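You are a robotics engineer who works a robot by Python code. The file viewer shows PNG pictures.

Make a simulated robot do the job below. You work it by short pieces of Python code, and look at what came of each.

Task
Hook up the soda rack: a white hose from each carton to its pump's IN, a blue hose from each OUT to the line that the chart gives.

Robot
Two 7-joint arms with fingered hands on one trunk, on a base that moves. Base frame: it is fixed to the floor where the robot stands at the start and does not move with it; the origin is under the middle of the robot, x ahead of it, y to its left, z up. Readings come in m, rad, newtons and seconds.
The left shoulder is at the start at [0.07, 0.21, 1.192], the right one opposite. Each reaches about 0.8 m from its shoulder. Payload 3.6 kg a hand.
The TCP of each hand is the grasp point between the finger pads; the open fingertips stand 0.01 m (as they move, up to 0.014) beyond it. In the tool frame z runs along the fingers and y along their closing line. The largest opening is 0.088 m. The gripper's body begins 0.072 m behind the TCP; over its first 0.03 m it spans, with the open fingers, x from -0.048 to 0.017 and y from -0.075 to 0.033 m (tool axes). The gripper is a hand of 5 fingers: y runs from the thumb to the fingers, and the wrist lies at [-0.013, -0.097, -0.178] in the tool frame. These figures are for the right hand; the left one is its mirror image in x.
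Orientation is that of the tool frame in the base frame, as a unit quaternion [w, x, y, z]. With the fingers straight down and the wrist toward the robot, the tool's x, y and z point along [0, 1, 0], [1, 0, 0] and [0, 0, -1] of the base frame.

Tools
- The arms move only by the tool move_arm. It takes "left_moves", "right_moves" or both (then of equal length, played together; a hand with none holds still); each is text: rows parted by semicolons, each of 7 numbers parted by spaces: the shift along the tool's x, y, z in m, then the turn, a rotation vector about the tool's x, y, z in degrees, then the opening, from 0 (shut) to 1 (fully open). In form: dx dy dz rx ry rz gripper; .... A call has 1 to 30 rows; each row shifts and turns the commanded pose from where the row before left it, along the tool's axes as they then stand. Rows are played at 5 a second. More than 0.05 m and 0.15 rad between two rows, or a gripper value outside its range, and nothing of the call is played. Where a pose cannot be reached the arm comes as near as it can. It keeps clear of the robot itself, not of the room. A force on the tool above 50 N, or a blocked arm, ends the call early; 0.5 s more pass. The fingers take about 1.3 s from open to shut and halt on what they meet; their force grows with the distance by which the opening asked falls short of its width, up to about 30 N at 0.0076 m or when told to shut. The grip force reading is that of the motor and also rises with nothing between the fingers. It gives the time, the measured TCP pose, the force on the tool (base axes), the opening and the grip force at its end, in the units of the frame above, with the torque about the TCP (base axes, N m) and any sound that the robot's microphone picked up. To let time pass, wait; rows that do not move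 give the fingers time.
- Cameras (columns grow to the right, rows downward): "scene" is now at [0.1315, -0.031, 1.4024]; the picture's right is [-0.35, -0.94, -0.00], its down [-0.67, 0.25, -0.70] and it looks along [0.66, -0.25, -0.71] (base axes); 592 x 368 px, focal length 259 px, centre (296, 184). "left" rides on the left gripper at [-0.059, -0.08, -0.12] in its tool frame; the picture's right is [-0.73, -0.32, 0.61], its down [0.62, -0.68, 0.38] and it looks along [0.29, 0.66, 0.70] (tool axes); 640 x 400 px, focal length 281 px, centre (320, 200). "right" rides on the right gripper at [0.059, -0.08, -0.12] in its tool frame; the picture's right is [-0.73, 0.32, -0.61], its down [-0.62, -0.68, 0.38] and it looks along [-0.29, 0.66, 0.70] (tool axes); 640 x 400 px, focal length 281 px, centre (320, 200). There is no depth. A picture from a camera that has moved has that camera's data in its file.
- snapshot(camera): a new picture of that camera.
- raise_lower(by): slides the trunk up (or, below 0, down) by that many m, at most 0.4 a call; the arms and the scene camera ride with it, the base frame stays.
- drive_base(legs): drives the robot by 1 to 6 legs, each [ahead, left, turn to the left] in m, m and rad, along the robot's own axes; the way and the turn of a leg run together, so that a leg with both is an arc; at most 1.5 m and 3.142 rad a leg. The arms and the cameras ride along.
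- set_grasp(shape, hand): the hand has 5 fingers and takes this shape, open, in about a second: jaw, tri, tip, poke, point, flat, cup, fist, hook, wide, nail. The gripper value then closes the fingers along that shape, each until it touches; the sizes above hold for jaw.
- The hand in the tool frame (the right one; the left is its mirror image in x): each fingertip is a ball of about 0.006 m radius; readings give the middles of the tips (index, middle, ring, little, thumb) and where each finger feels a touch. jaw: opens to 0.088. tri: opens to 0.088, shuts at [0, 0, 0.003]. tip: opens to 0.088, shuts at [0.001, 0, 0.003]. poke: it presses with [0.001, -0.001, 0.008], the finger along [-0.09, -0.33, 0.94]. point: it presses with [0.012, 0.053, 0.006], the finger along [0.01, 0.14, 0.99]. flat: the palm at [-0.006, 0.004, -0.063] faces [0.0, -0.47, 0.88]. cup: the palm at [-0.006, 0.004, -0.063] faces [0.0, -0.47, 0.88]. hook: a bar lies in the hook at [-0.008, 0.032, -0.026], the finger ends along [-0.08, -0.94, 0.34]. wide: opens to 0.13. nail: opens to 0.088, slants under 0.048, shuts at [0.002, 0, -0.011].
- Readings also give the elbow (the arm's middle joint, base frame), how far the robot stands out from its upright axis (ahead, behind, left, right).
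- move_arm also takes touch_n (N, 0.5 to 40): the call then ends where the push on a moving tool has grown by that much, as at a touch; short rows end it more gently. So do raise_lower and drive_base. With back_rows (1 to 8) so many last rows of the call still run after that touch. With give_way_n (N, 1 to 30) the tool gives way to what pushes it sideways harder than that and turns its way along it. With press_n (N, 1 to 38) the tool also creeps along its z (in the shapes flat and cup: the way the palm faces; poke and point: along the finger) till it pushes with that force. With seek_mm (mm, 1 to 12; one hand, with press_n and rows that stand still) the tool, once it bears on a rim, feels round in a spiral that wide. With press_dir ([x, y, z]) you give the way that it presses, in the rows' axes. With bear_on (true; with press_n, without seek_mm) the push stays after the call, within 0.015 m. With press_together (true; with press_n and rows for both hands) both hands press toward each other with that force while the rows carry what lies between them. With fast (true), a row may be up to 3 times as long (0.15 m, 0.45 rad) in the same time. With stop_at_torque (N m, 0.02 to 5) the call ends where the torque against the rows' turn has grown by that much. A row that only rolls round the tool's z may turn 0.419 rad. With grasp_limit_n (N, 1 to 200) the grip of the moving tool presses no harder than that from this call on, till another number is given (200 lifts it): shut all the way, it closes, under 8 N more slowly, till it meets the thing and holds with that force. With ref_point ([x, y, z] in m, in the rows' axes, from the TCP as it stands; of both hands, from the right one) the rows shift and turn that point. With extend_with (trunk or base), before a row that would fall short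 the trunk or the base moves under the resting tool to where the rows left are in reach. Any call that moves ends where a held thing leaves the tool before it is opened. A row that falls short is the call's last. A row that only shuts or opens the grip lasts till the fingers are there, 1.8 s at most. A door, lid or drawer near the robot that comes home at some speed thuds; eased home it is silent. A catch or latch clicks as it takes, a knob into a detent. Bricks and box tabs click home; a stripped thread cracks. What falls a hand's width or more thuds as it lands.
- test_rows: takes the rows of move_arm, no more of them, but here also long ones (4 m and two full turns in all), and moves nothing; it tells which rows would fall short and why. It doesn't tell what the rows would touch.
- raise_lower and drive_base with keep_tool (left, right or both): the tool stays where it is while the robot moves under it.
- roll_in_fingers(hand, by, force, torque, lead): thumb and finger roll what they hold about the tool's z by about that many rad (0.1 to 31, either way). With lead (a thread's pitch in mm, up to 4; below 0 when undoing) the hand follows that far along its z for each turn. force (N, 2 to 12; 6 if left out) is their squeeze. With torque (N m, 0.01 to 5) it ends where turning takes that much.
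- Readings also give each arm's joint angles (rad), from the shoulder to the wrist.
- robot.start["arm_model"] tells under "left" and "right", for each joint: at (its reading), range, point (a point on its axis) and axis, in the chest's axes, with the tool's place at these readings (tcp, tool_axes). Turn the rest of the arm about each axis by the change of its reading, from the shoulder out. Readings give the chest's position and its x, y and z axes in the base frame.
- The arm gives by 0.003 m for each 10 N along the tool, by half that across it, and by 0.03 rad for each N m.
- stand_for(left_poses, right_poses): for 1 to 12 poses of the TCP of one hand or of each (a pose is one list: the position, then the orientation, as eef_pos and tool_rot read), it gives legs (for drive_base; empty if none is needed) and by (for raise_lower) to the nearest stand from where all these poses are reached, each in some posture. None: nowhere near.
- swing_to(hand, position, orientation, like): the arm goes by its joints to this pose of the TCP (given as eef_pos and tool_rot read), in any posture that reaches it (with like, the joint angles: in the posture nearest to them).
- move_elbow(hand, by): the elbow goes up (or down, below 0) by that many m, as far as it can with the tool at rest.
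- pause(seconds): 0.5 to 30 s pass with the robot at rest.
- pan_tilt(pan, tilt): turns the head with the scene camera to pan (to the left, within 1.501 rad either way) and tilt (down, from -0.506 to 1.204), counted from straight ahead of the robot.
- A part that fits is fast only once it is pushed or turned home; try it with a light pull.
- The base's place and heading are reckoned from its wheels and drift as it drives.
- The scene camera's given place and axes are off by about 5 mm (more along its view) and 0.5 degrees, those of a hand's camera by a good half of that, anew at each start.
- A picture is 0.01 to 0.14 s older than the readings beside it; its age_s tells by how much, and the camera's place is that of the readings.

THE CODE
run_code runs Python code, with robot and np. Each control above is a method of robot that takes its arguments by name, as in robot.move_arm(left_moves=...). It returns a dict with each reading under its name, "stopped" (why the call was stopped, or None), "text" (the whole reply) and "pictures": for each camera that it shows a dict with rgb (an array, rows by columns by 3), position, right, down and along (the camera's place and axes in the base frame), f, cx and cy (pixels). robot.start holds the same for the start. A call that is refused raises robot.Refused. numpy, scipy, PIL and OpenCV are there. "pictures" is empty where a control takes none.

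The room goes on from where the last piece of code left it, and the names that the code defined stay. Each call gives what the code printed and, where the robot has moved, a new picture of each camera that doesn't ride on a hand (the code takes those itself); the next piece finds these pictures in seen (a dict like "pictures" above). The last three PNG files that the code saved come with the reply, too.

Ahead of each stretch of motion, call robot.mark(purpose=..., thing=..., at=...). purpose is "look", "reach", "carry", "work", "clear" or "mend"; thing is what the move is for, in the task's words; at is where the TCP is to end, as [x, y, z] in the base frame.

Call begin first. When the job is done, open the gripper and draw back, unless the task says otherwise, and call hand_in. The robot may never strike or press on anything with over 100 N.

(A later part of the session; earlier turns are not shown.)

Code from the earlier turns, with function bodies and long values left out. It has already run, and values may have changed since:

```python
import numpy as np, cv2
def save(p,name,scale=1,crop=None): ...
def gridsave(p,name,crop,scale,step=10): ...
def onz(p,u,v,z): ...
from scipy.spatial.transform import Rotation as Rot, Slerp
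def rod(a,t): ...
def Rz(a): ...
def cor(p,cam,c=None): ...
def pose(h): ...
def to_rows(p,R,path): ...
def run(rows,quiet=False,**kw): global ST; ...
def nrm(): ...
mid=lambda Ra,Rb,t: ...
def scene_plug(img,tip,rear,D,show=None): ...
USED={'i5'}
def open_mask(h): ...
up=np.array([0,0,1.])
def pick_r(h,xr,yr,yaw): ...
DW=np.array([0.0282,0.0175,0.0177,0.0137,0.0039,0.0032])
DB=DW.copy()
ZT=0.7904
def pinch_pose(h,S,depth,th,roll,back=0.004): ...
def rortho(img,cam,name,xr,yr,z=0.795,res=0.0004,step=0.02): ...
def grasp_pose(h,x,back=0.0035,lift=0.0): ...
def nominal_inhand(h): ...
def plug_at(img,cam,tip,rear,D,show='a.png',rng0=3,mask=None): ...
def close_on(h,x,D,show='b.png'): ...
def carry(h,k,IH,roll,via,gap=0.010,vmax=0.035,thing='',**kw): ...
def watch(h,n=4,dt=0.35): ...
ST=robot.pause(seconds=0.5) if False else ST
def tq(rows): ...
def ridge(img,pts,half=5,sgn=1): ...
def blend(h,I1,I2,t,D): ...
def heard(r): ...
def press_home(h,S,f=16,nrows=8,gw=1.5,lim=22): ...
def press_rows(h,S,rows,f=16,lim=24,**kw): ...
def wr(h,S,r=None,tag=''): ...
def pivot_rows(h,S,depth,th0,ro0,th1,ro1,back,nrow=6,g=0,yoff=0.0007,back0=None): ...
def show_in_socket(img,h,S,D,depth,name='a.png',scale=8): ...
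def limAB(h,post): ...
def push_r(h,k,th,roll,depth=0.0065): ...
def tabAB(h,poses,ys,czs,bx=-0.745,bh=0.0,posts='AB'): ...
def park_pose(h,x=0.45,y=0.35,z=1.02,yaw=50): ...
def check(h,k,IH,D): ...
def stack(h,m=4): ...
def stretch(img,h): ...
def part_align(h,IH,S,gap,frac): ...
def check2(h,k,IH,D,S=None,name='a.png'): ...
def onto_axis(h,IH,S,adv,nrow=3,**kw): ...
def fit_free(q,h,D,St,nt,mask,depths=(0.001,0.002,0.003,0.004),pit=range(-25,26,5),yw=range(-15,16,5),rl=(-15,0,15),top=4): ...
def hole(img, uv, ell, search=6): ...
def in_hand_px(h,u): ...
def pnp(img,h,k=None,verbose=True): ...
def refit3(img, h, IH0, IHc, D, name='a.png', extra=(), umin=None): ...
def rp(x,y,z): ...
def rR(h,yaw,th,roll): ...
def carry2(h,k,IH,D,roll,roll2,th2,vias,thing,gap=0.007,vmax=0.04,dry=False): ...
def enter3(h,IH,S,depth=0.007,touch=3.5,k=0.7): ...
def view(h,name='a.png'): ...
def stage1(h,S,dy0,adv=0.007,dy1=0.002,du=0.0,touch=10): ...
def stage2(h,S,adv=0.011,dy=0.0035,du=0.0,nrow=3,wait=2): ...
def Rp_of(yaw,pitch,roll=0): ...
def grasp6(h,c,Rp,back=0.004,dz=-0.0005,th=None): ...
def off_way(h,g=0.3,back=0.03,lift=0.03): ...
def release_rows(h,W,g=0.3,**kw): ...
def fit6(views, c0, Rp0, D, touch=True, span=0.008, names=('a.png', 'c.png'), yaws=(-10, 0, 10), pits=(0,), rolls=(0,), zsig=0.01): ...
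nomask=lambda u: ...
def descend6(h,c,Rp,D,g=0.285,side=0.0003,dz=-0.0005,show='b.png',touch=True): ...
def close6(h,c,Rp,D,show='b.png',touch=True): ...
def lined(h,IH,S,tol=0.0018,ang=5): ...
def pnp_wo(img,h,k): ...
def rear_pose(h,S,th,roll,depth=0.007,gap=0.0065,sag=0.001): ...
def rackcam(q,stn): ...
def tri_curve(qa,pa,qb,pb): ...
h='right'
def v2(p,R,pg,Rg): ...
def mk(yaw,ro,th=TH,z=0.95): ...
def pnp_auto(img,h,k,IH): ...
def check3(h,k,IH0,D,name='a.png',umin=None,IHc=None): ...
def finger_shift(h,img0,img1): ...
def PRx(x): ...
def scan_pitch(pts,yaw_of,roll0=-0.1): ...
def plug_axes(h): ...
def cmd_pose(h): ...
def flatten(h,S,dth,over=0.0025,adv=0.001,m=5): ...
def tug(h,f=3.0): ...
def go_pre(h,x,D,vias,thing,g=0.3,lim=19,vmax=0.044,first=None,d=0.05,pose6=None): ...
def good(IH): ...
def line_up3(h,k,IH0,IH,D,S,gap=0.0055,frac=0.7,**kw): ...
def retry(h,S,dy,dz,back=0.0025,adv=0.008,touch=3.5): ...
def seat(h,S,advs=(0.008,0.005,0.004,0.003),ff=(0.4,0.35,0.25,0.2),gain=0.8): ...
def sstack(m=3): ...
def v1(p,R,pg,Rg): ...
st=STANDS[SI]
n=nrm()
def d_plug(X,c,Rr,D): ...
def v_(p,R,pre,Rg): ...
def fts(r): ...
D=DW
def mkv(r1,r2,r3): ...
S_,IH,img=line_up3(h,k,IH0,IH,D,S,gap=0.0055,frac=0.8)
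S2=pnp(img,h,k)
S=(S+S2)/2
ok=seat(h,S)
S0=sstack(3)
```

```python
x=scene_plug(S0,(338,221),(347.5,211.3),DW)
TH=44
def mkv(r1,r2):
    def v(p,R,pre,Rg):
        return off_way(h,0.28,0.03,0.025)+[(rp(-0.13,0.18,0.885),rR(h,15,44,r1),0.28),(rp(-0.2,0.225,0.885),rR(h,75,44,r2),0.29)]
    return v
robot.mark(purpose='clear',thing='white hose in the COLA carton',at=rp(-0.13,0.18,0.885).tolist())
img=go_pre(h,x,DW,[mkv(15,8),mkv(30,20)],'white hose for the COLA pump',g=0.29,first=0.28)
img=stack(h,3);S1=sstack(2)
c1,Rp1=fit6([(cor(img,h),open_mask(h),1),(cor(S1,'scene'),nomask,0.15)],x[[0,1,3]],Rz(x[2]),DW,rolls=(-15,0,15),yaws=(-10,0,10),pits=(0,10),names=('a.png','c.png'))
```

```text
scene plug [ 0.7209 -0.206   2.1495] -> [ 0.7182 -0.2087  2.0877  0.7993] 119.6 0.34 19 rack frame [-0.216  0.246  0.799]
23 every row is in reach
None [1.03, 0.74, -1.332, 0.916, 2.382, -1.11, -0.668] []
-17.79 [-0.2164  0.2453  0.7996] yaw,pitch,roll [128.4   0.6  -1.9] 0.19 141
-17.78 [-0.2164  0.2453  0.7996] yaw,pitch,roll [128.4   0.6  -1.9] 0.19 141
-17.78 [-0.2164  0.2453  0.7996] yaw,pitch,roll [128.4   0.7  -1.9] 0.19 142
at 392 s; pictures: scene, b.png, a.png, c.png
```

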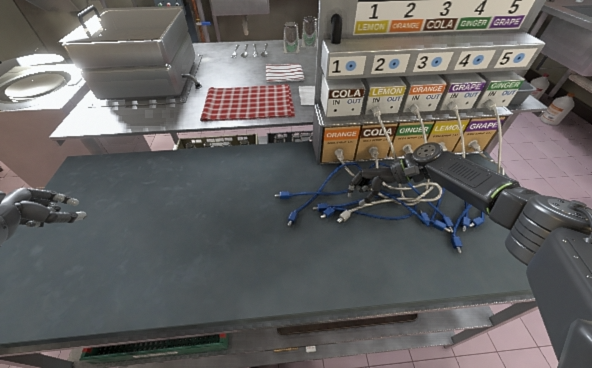

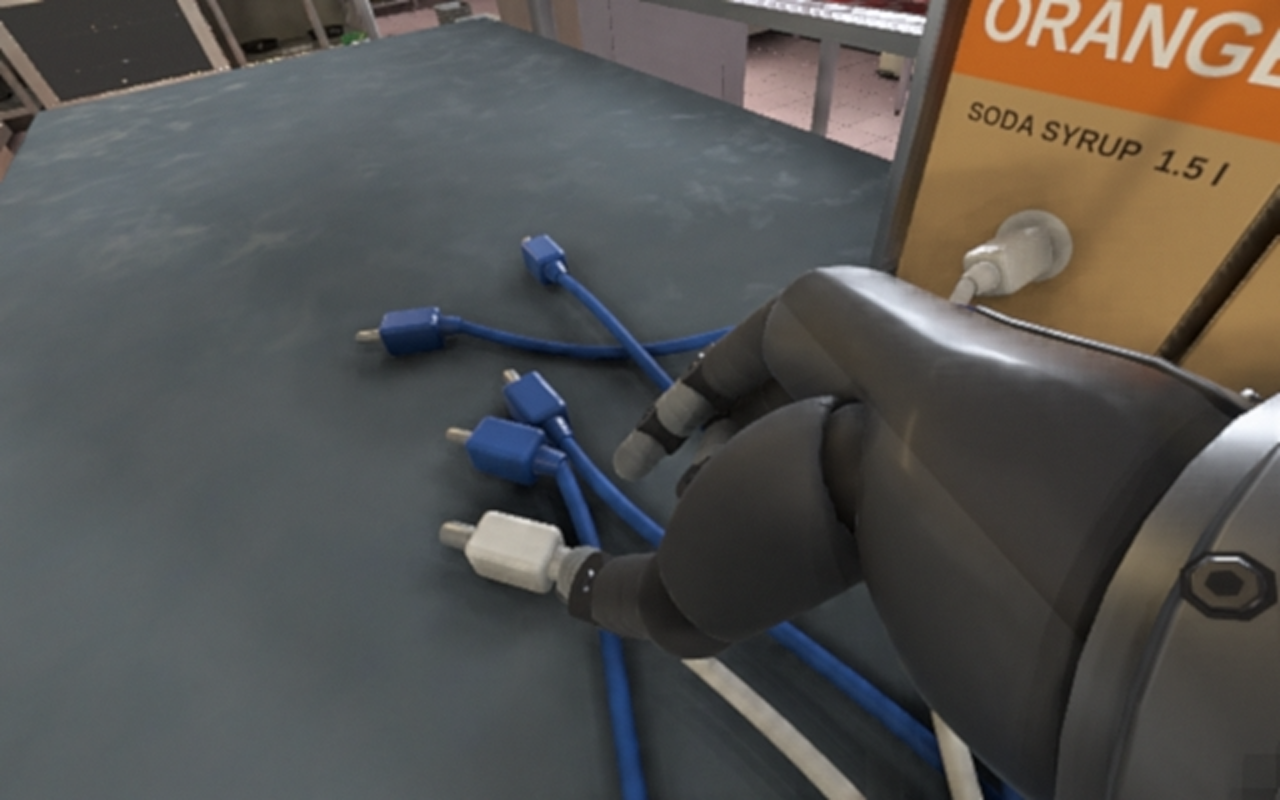

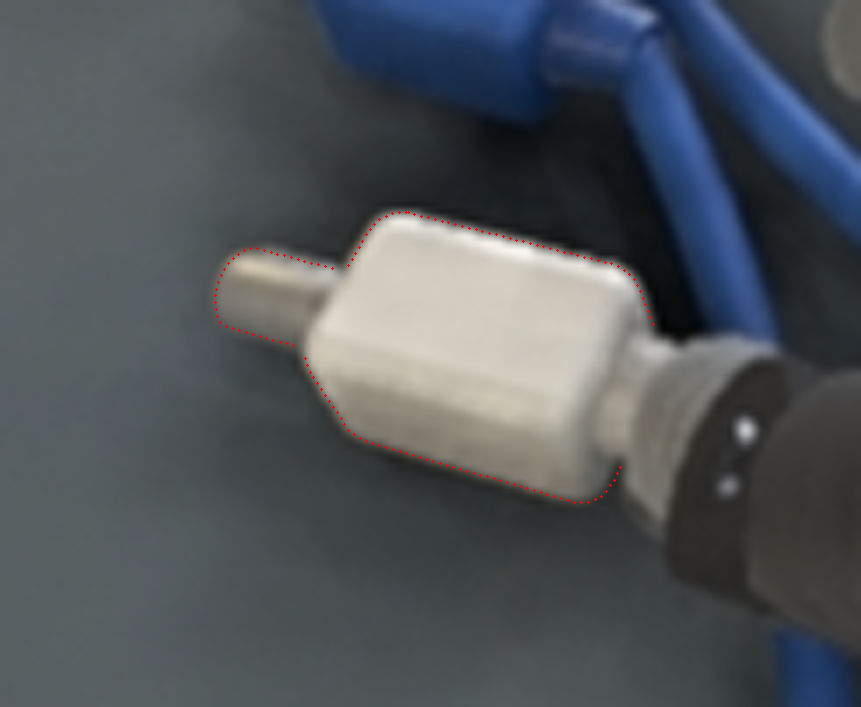

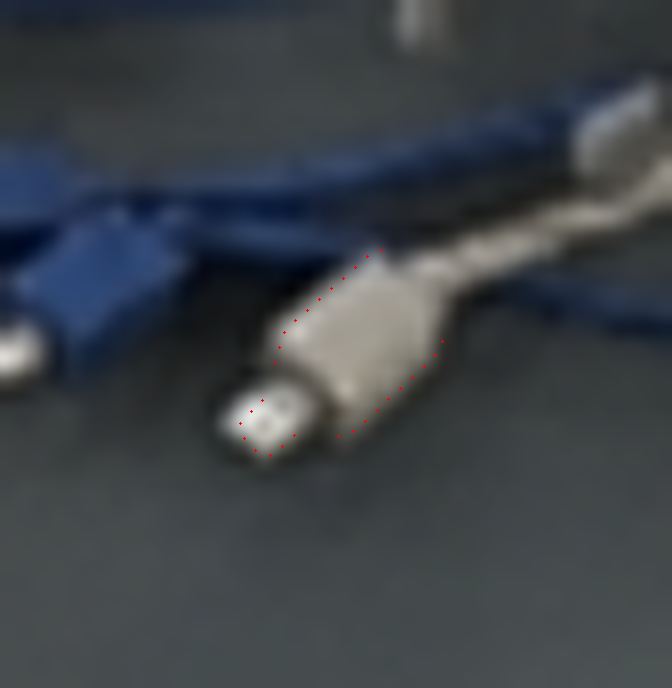

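```python
q=cor(img,h)
for uv in ((283,237),(288,252),(294,268),(303,320)):
    X=onz(q,uv[0],uv[1],ZT+0.005);print((Rp1.T@(X-c1)*1e3).round(1))
```

```text
[ -0.4 -36.   -5.3]
[ -9.4 -24.6  -5.1]
[-18.5 -13.7  -4.8]
[-37.   17.2  -4. ]
at 392 s; pictures: none, as the robot has not moved
```

```python
TH=45
Rf=Rz(np.radians(128.4)+st[2])
IH0=descend6(h,c1,Rf,DW,g=0.275,dz=0.0);print(good(IH0))
```

```text
down: err mm [ 0.6  0.6 -0.3] F [0.7, 0.2, 0.5] None None
closed: w 0.0074 gf 18.6 [[0.0009, 0.0097, 0.0039], None, None, None, [0.0008, -0.0082, 0.0031]] [[0.0004, 0.0115, 0.0035], [0.0004, -0.0122, 0.0031]]
in hand: offset mm [ 1.3  0.4 -1.1] rot [-1.   0.9  2.3] 0.22
True
at 396 s; pictures: scene, b.png
```

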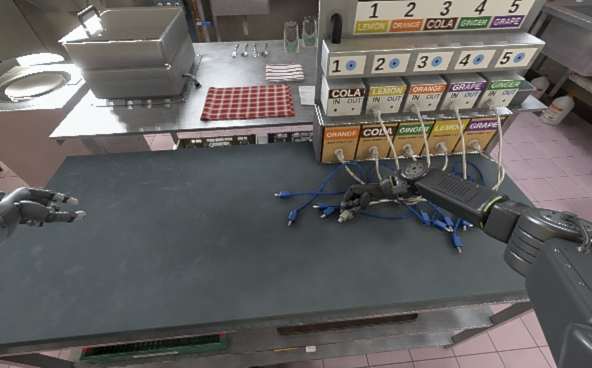

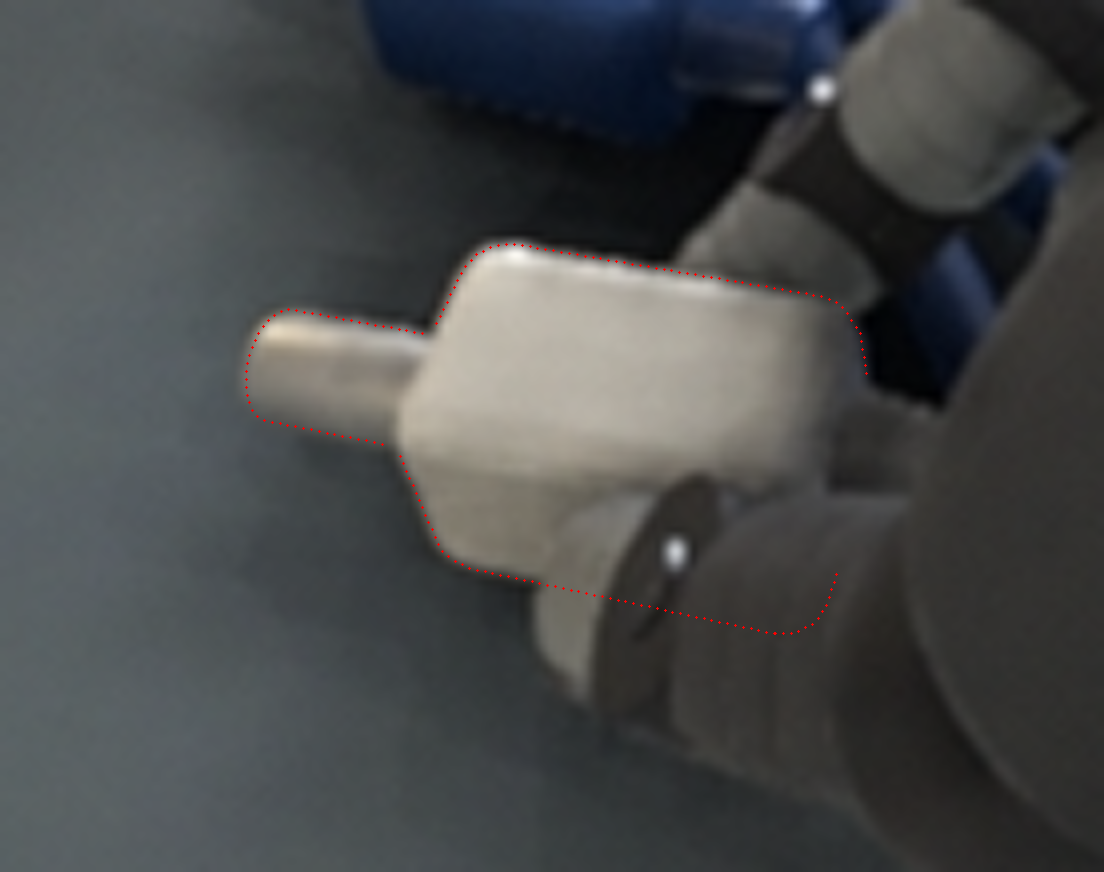

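```python
k='i1'
def mkv(r1,r2,r3,y1=85,y2=35):
    def v(p,R,pi,Ri):
        return [(p+up*0.04,R,0),(rp(-0.21,0.23,0.895),rR(h,y1,45,r1),0),(rp(-0.16,0.23,0.955),rR(h,y2,45,r2),0),(rp(-0.09,0.243,0.983),rR(h,5,45,r3),0),(pi-n*0.012,Ri,0)]
    return v
for ro in (50,58):
    r=carry2(h,k,IH0,D,ro,ro,48,[mkv(15,35,ro-3),mkv(25,48,ro),mkv(25,50,ro,95,50)],'white hose to the COLA pump IN')
    if r is not None:break
if r is not None:
    S,IH,img=check3(h,k,IH0,D)
    save(img,'b.png',2)
```

```text
23 rows 23 +5: every row is in reach
carried None F [-0.3, 0.1, -0.3] w 0.0072 gf 18.8 q [1.546, 0.616, -1.66, 1.293, 1.192, -1.014, 2.978] [[0.0002, 0.0118, 0.0042], [-0.0043, -0.011, 0.002]] []
pnp {'i1': [-0.0, 0.0], 'o1': [0.1, 0.1]} shift [ 0.9 -1.6  0.4] along ray -0.3 +- 1.0
thumb [-4.1 -0.3] 0.51 index [ 0.7 -0.1] 0.79 -> yaw 9.1 | fit slip [-1.9  0.1 -0.9] roll,pitch,yaw [-7.5  6.8  9.1] 101 0.34
tip rel [-10.9   8.5  -0.2] axis off [10.7  1.3] hand tilt 45.4
at 401 s; pictures: scene, a.png, b.png
```

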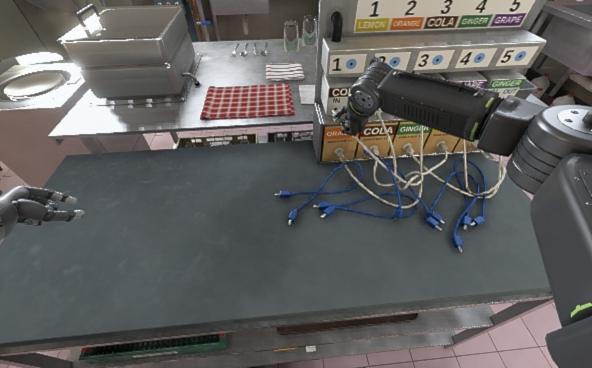

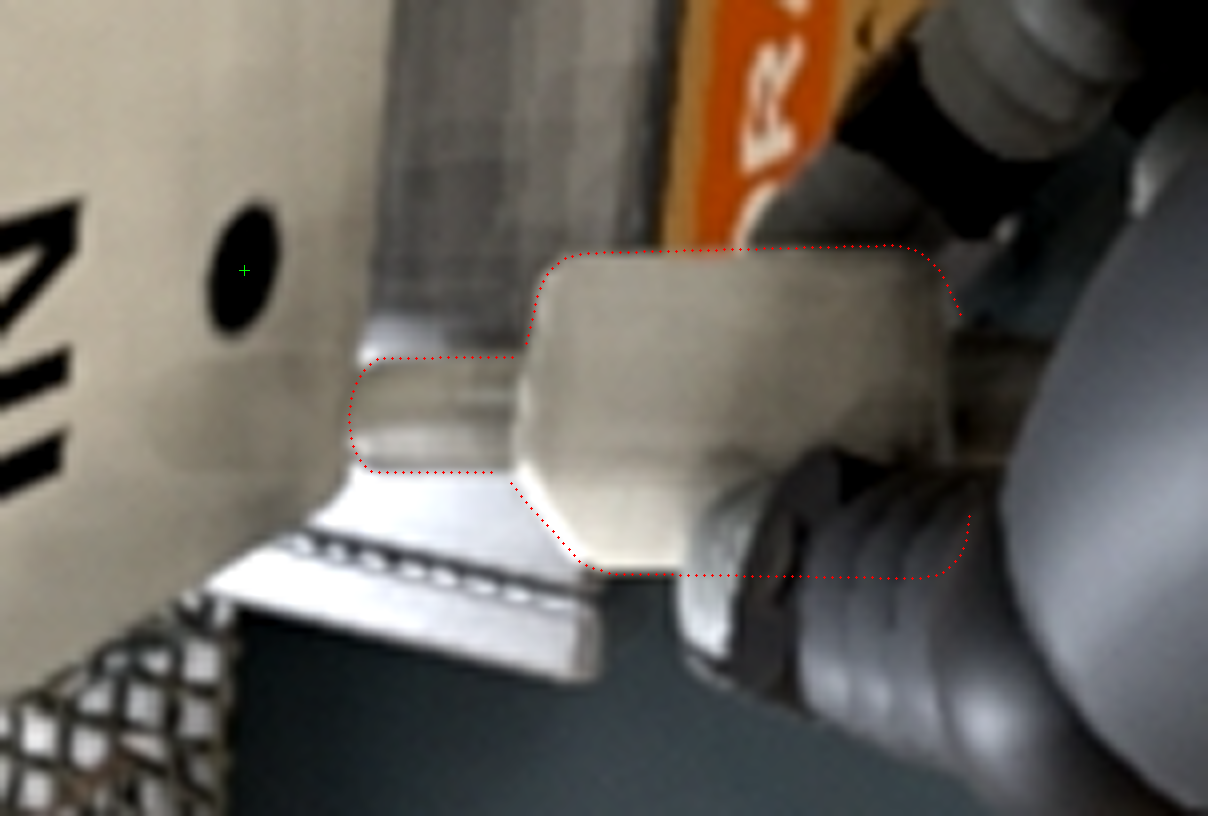

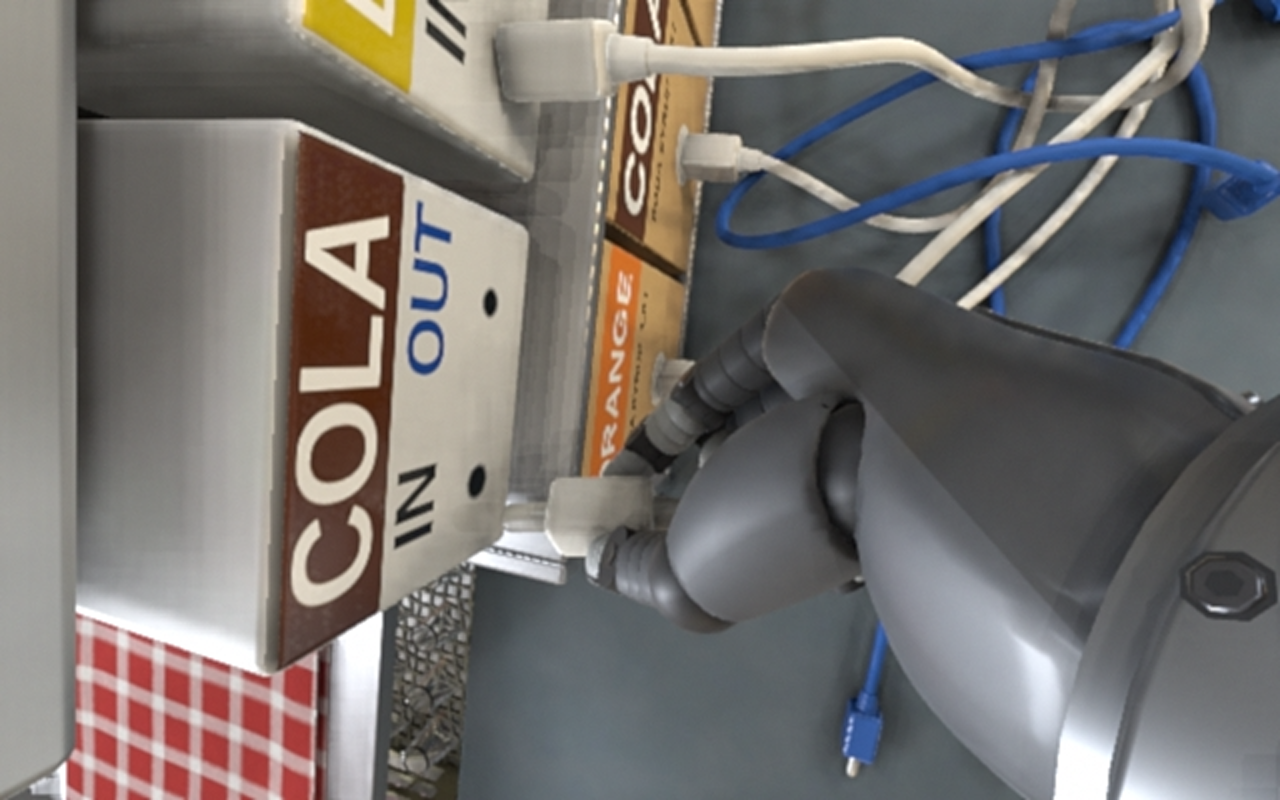

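```python
def test_align(h,IH,S,frac,droll=0):
    pi,Ri=part_align(h,IH,S,0.0055,frac);p,R=pose(h)
    if droll:
        Ri=rod(nrm(),np.radians(droll)*(1 if h=='right' else -1))@Ri;pi=S-nrm()*0.0055-Ri@IH['tip']
    path=[((p+pi)/2,mid(R,Ri,0.5),0),(pi,Ri,0),(pi+nrm()*0.012,Ri,0),(pi+nrm()*0.028,Ri,0)]
    return tq({h:to_rows(p,R,path)})
for fr,dr in ((0.8,0),(0.8,6),(0.6,0)):print(fr,dr,test_align(h,IH,S,fr,dr))
```

```text
0.8 0 every row is in reach
0.8 6 every row is in reach
0.6 0 every row is in reach
at 401 s; pictures: scene
```

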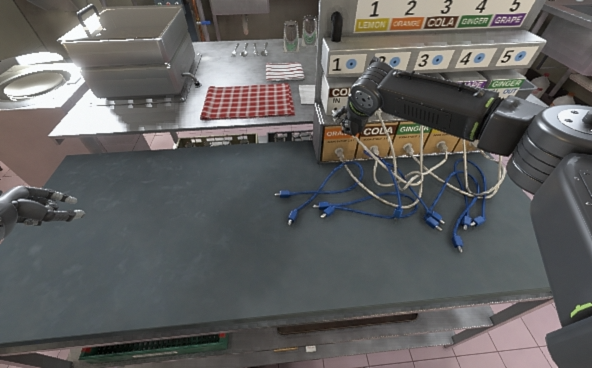

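```python
S,IH,img=line_up3(h,k,IH0,IH,D,S,gap=0.0055,frac=0.75)
```

```text
F [-0.7, -1.2, -0.7] gf 18.7 0.0071 [[0.0018, 0.0108, 0.0044], [-0.0066, -0.0108, 0.0017]]
pnp {'o1': [-0.0, 0.0]} shift [-0.1 -0.6 -0.1] along ray -0.1 +- 1.9
thumb [-4.5  0. ] 0.55 index [0.9 0. ] 0.78 -> yaw 10.2 | fit slip [-2.6 -0.7 -1.4] roll,pitch,yaw [-15.    2.6  15.1] 102 0.4
tip rel [-5.4 -1.2  2.4] axis off [3.3 7.8] hand tilt 50.5
at 402 s; pictures: scene, b.png
```

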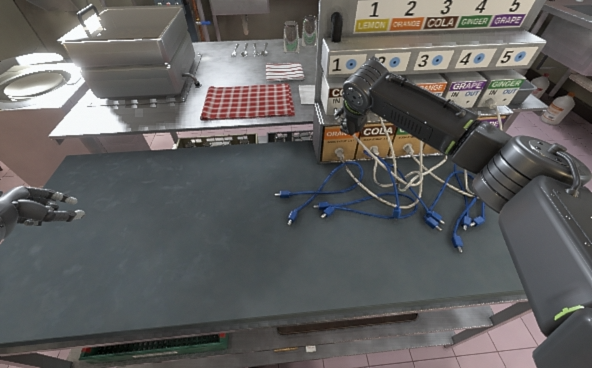

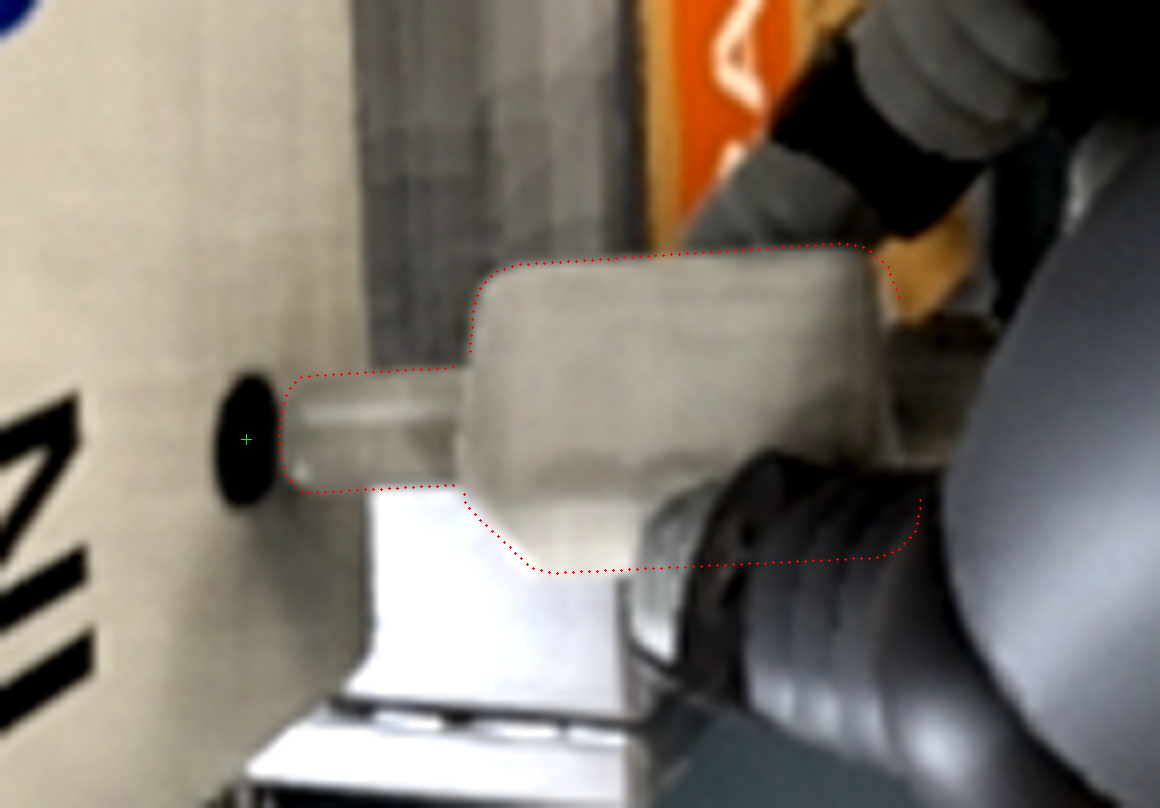

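```python
robot.mark(purpose='work',thing='white hose into the COLA pump IN',at=(pose(h)[0]+n*0.019).tolist())
r=enter3(h,IH,S,k=0.7);view(h)
```

```text
enter stopped in row 7 ( pinch rel [-26.3  -4.6  -2.8] F [-0.8 -1.3 -1.4] Ftool [-0.2  2.  -0.5] M [ 0.02 -0.05 -0.01] gf 19.1 [[1.2, 12.1, 4.4], [-7.1, -10.9, 0.7]] []
  tip rel [ 3.4 -1.4  0.1]
at 404 s; pictures: scene, a.png
```

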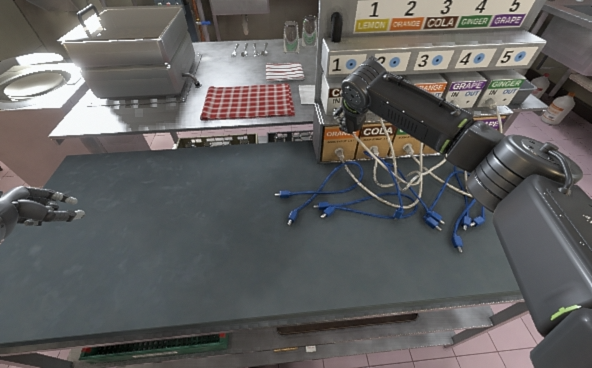

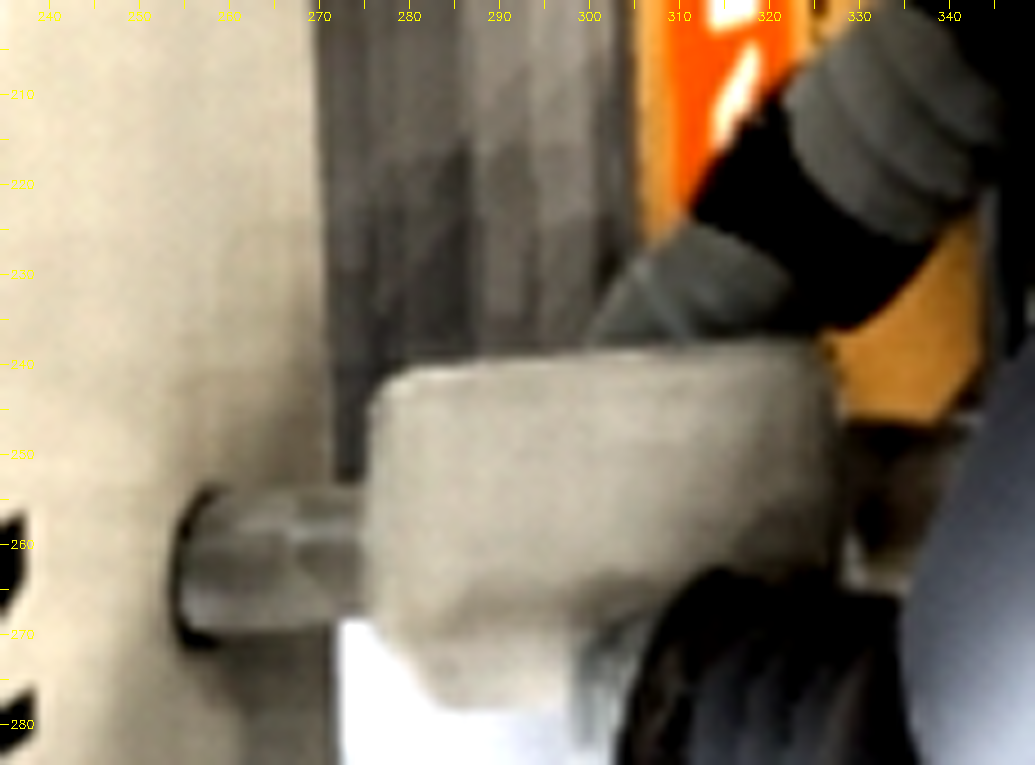

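```python
def square(h,S,adv=0.002,over=0.0015,frac=1.0,m=4,dth=0,du=0.0):
    p,R=cmd_pose(h);n,y,u=plug_axes(h);piv=np.array([0,0,0.003])
    yt=R[:,1]-n*(R[:,1]@n);yt/=np.linalg.norm(yt);v=np.cross(R[:,1],yt);ang=np.arcsin(np.linalg.norm(v))
    R2=Rot.from_rotvec(v/max(np.linalg.norm(v),1e-9)*ang*frac).as_matrix()@R
    sg=1 if (np.cross(R2[:,1],R2[:,2])@n)>0 else -1;R2=R2@Rot.from_rotvec([0,sg*np.radians(dth),0]).as_matrix()
    P0=p+R@piv;P1=S+n*((P0-S)@n+adv)-y*over+u*du
    print('turn',round(np.degrees(ang),1),'move n,y,u',(np.array([(P1-P0)@a for a in (n,y,u)])*1e3).round(1))
    path=[]
    for i in range(m):
        t=(i+1)/m;Rt=mid(R,R2,t);path.append((P0+(P1-P0)*t-Rt@piv,Rt,0))
    return {h:to_rows(p,R,path)}
rows=square(h,S,adv=0.002,over=0.001);print(tq(rows))
```

```text
turn 8.4 move n,y,u [ 2.  -6.1 -1.8]
every row is in reach
at 404 s; pictures: scene
```

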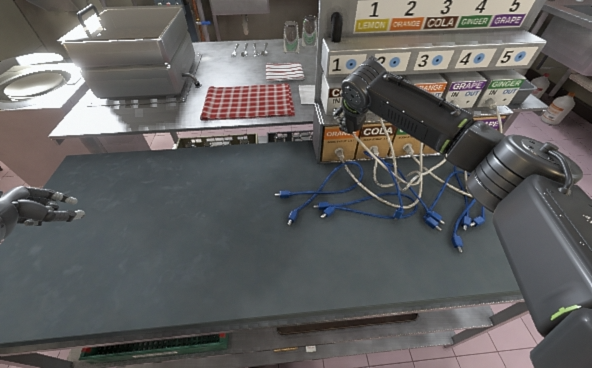

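```python
rows=square(h,S,adv=0.003,over=0.0003,du=0.0005)
r=run(rows,quiet=True);wr(h,S,r,'square');view(h)
```

```text
turn 8.4 move n,y,u [ 3.  -5.4 -1.3]
square None pinch rel [-27.2  -0.9   1.3] F [-4.8 -4.1 -4. ] Ftool [-2.5  5.7 -4.1] M [-0.03 -0.05  0.08] gf 19.6 [[-0.2, 13.8, 3.9], [-3.1, -10.5, 2.0]] []
at 406 s; pictures: scene, a.png
```

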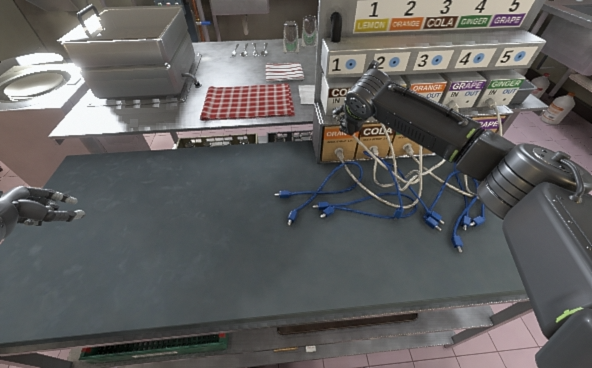

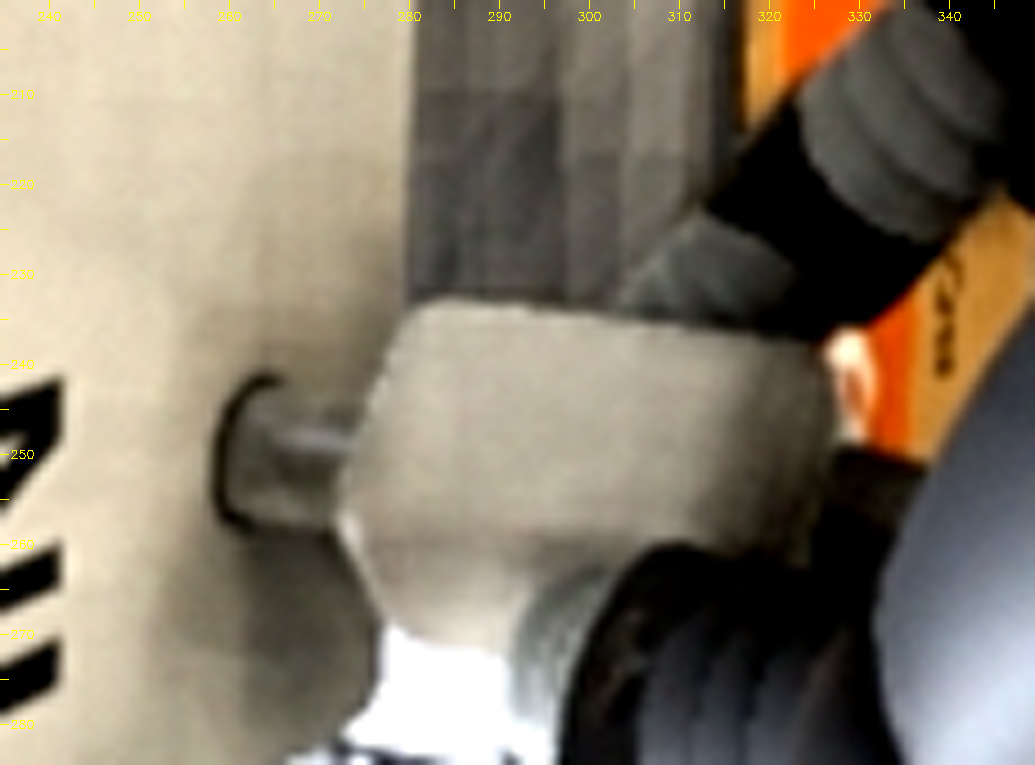

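```python
ok=seat(h,S,advs=(0.006,0.005,0.004,0.003),ff=(0.3,0.3,0.25,0.2));print(ok);view(h)
```

```text
seat None pinch rel [-22.8  -1.1   0.5] F [-11.4  -4.5  -4.2] Ftool [-6.4  6.2 -9.4] M [ 0.01 -0.    0.04] gf 19.1 [[-0.2, 13.8, 3.9], [-3.1, -10.5, 2.0]] []
seat None pinch rel [-18.7  -2.3   2.1] F [-16.1  -5.5  -3.4] Ftool [ -8.4   6.3 -13.8] M [0.05 0.07 0.03] gf 18.6 [[-0.2, 13.8, 3.9], [-4.1, -8.6, 1.6]] []
seat None pinch rel [-13.1  -2.3   3.8] F [-12.6  -4.4  -4.5] Ftool [ -7.4   6.4 -10.1] M [-0.01  0.01 -0.03] gf 18.0 [[-0.4, 14.4, 4.1], [-6.4, -8.9, 0.8]] ['heard: snap']
True
at 408 s; pictures: scene, a.png
```

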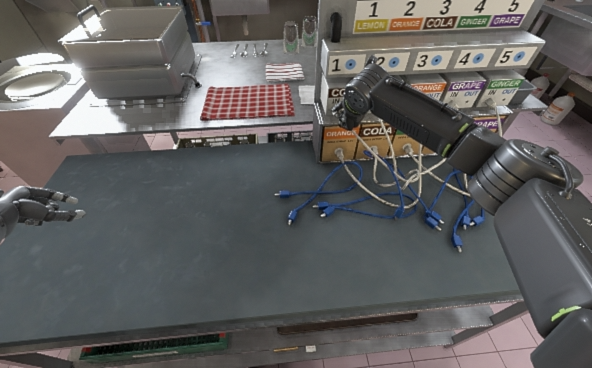

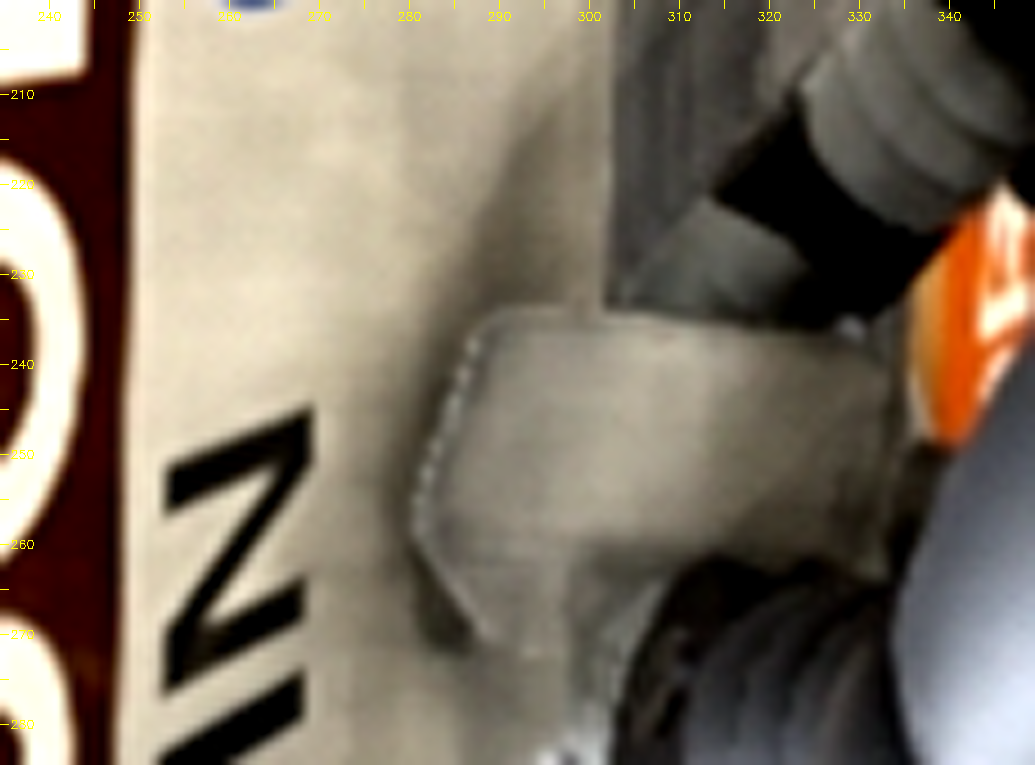

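```python
tug(h,f=6);USED.add('i1')
S0=sstack(4);gridsave(S0,'a.png',(270,120,510,265),5)
rortho(S0,'scene','b.png',(-0.40,0.03),(-0.22,0.48),z=0.797,res=0.00055)
```

```text
tug: moved mm -3.7 F [ 2.  -3.   0.4] []
at 409 s; pictures: scene, a.png, b.png
```

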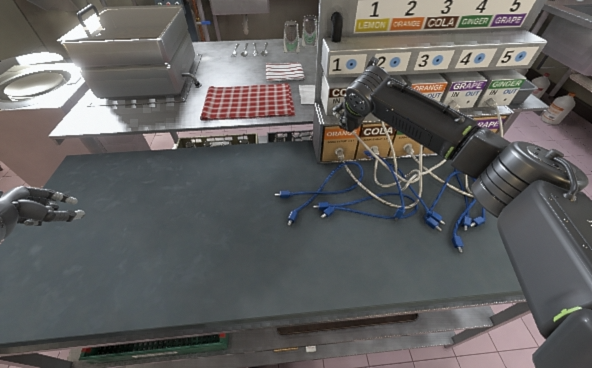

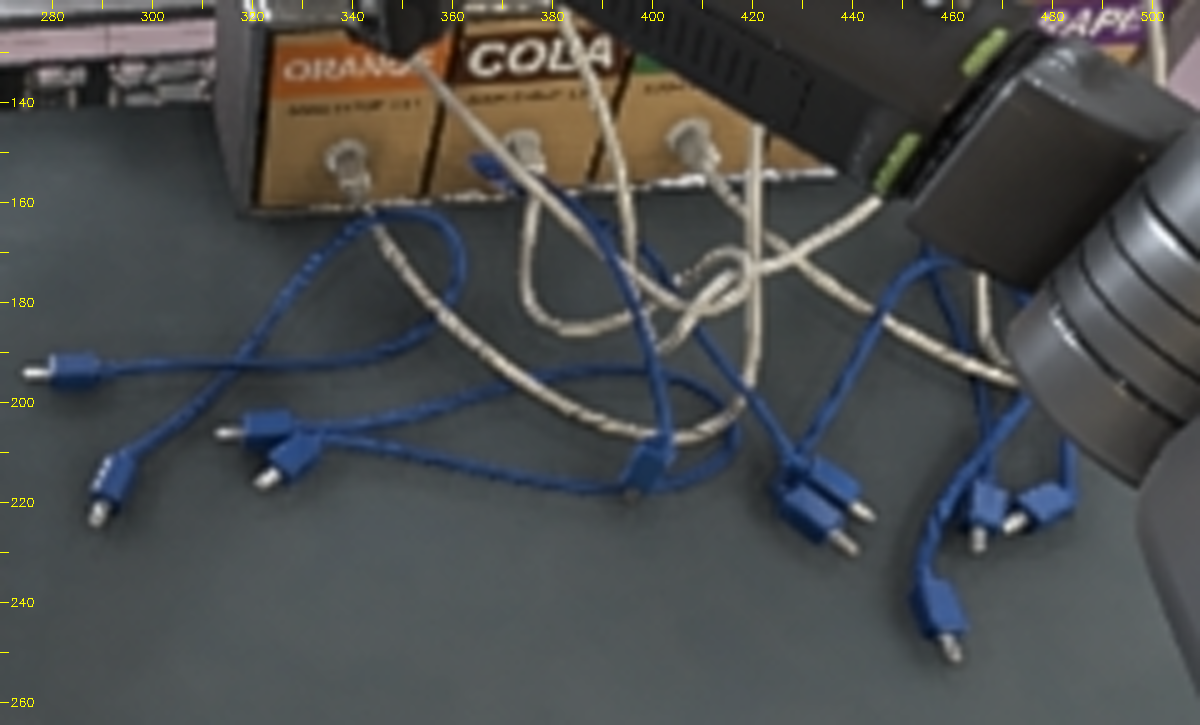

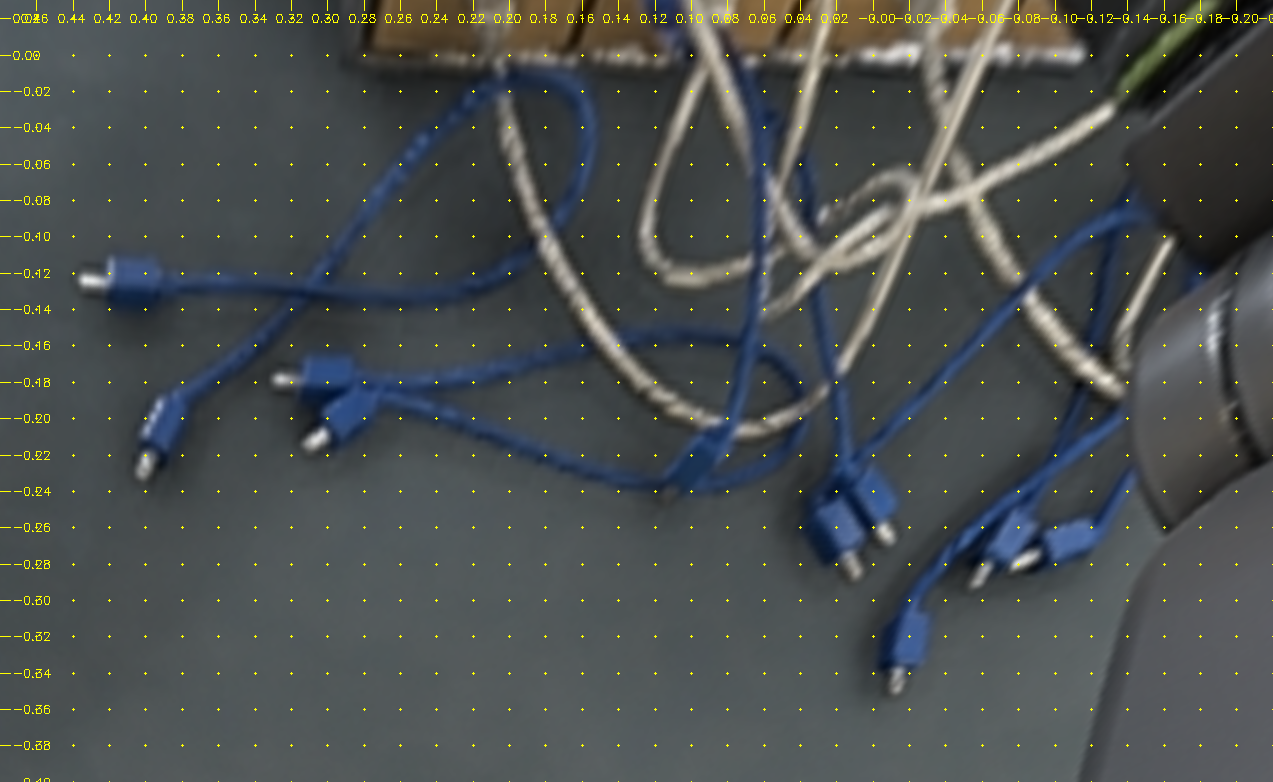

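```python
print(ST['chest position'],ST['trunk travel left (down, up)'])
TH=45
print('picks B1f,B2r,B2f,B1l');tabAB(h,[pick_r(h,-0.125,0.405,88),pick_r(h,-0.178,0.298,88),pick_r(h,-0.195,0.287,125),pick_r(h,-0.203,0.388,158)],[0.424,0.50],[1.18,1.24,1.30],posts='A')
for k_ in ('o2','o1'):
    print(k_,'rolls 10,20,30,40');tabAB(h,[push_r(h,k_,46,ro) for ro in (10,20,30,40)],[0.424,0.50],[1.18,1.24,1.30],posts='A')
for k_ in ('l1','l2','l3'):
    print(k_,'rolls 10,30,50,70');tabAB(h,[push_r(h,k_,46,ro) for ro in (10,30,50,70)],[0.3,0.424,0.50],[1.18,1.24,1.30,1.38],posts='A')
```

```text
[0.224, 0.046, 1.1782] [-0.715, 0.225]
picks B1f,B2r,B2f,B1l
A cz 1.18  0.42:  88 102  32  .  |  0.50: 100 105  .   . 
A cz 1.24  0.42:  76 107  .   .  |  0.50:  86  93  .   . 
A cz 1.3  0.42:  45  91  .   .  |  0.50:  49  77  .   . 
o2 rolls 10,20,30,40
A cz 1.18  0.42:  22  30  39  47 |  0.50:  35  43  49  53
A cz 1.24  0.42:  27  34  41  48 |  0.50:  41  50  58  62
A cz 1.3  0.42:  40  42  44  52 |  0.50:  51  54  67  55
o1 rolls 10,20,30,40
A cz 1.18  0.42:  10  15  20  22 |  0.50:  17  25  32  37
A cz 1.24  0.42:  17  15  23  28 |  0.50:  24  27  35  38
A cz 1.3  0.42:  27  26  30  35 |  0.50:  35  34  39  43
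l1 rolls 10,30,50,70
A cz 1.18  0.30:   8  15  11  14 |  0.42:  15  26  30  37 |  0.50:  19  30  40  44
A cz 1.24  0.30:   9  11  15  22 |  0.42:  14  22  29  38 |  0.50:  19  32  45  52
A cz 1.3  0.30:   8  13  17  27 |  0.42:  11  22  29  43 |  0.50:  18  33  45  59
A cz 1.38  0.30:  20  20  28  39 |  0.42:  23  28  37  53 |  0.50:  30  37  49  66
l2 rolls 10,30,50,70
A cz 1.18  0.30:  14  24  28  34 |  0.42:  22  32  39  40 |  0.50:  29  36  35  . 
A cz 1.24  0.30:  13  21  27  35 |  0.42:  22  36  46  48 |  0.50:  31  42  44  16
A cz 1.3  0.30:  11  21  28  42 |  0.42:  23  39  54  55 |  0.50:  35  50  53  . 
A cz 1.38  0.30:  22  26  35  52 |  0.42:  33  43  63  50 |  0.50:  45  62  40  . 
l3 rolls 10,30,50,70
A cz 1.18  0.30:  21  32  39  41 |  0.42:  33  37  29  .  |  0.50:  44  .   .   . 
A cz 1.24  0.30:  21  35  46  49 |  0.42:  37  45  40  .  |  0.50:  51  .   .   . 
A cz 1.3  0.30:  21  38  53  57 |  0.42:  42  53  36  .  |  0.50:  55  .   .   . 
A cz 1.38  0.30:  32  41  58  57 |  0.42:  55  53  .   .  |  0.50:  .   .   .   .
at 409 s; pictures: none, as the robot has not moved
```

```python
D=DB;TH=45
x=scene_plug(S0,(274,194),(289.5,193.6),DB,show='c.png')
def mkv(r1,r2):
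    def v(p,R,pre,Rg):
        return off_way(h,0.28,0.03,0.02)+[(rp(-0.12,0.28,0.98),rR(h,22,45,r1),0.28),(rp(-0.135,0.345,0.895),rR(h,65,45,r2),0.29)]
    return v
robot.mark(purpose='clear',thing='white hose in the COLA pump',at=rp(-0.12,0.28,0.98).tolist())
img=go_pre(h,x,DB,[mkv(40,15),mkv(50,25)],'blue hose for LEMON',g=0.29,first=0.28)
img=stack(h,3);S1=sstack(2)
c1,Rp1=fit6([(cor(img,h),open_mask(h),1),(cor(S1,'scene'),nomask,0.15)],x[[0,1,3]],Rz(x[2]),DB,rolls=(-10,0,10),yaws=(-10,0,10),pits=(0,),names=('a.png',None))
```

```text
scene plug [ 0.8332 -0.0596  1.3587] -> [ 0.8292 -0.0627  1.3521  0.7992] 77.5 0.14 21 rack frame [-0.128  0.407  0.799]
19 every row is in reach
None [1.15, 0.653, -1.663, 1.431, 0.682, -0.26, 1.7] []
-13.92 [-0.1279  0.407   0.8   ] yaw,pitch,roll [85.9  1.9 -3.9] 0.25 91
-13.91 [-0.1279  0.407   0.8   ] yaw,pitch,roll [85.9  1.7 -3.7] 0.25 92
-13.9 [-0.1279  0.407   0.8   ] yaw,pitch,roll [85.9  1.7 -3.7] 0.25 92
at 414 s; pictures: scene, c.png, b.png, a.png
```

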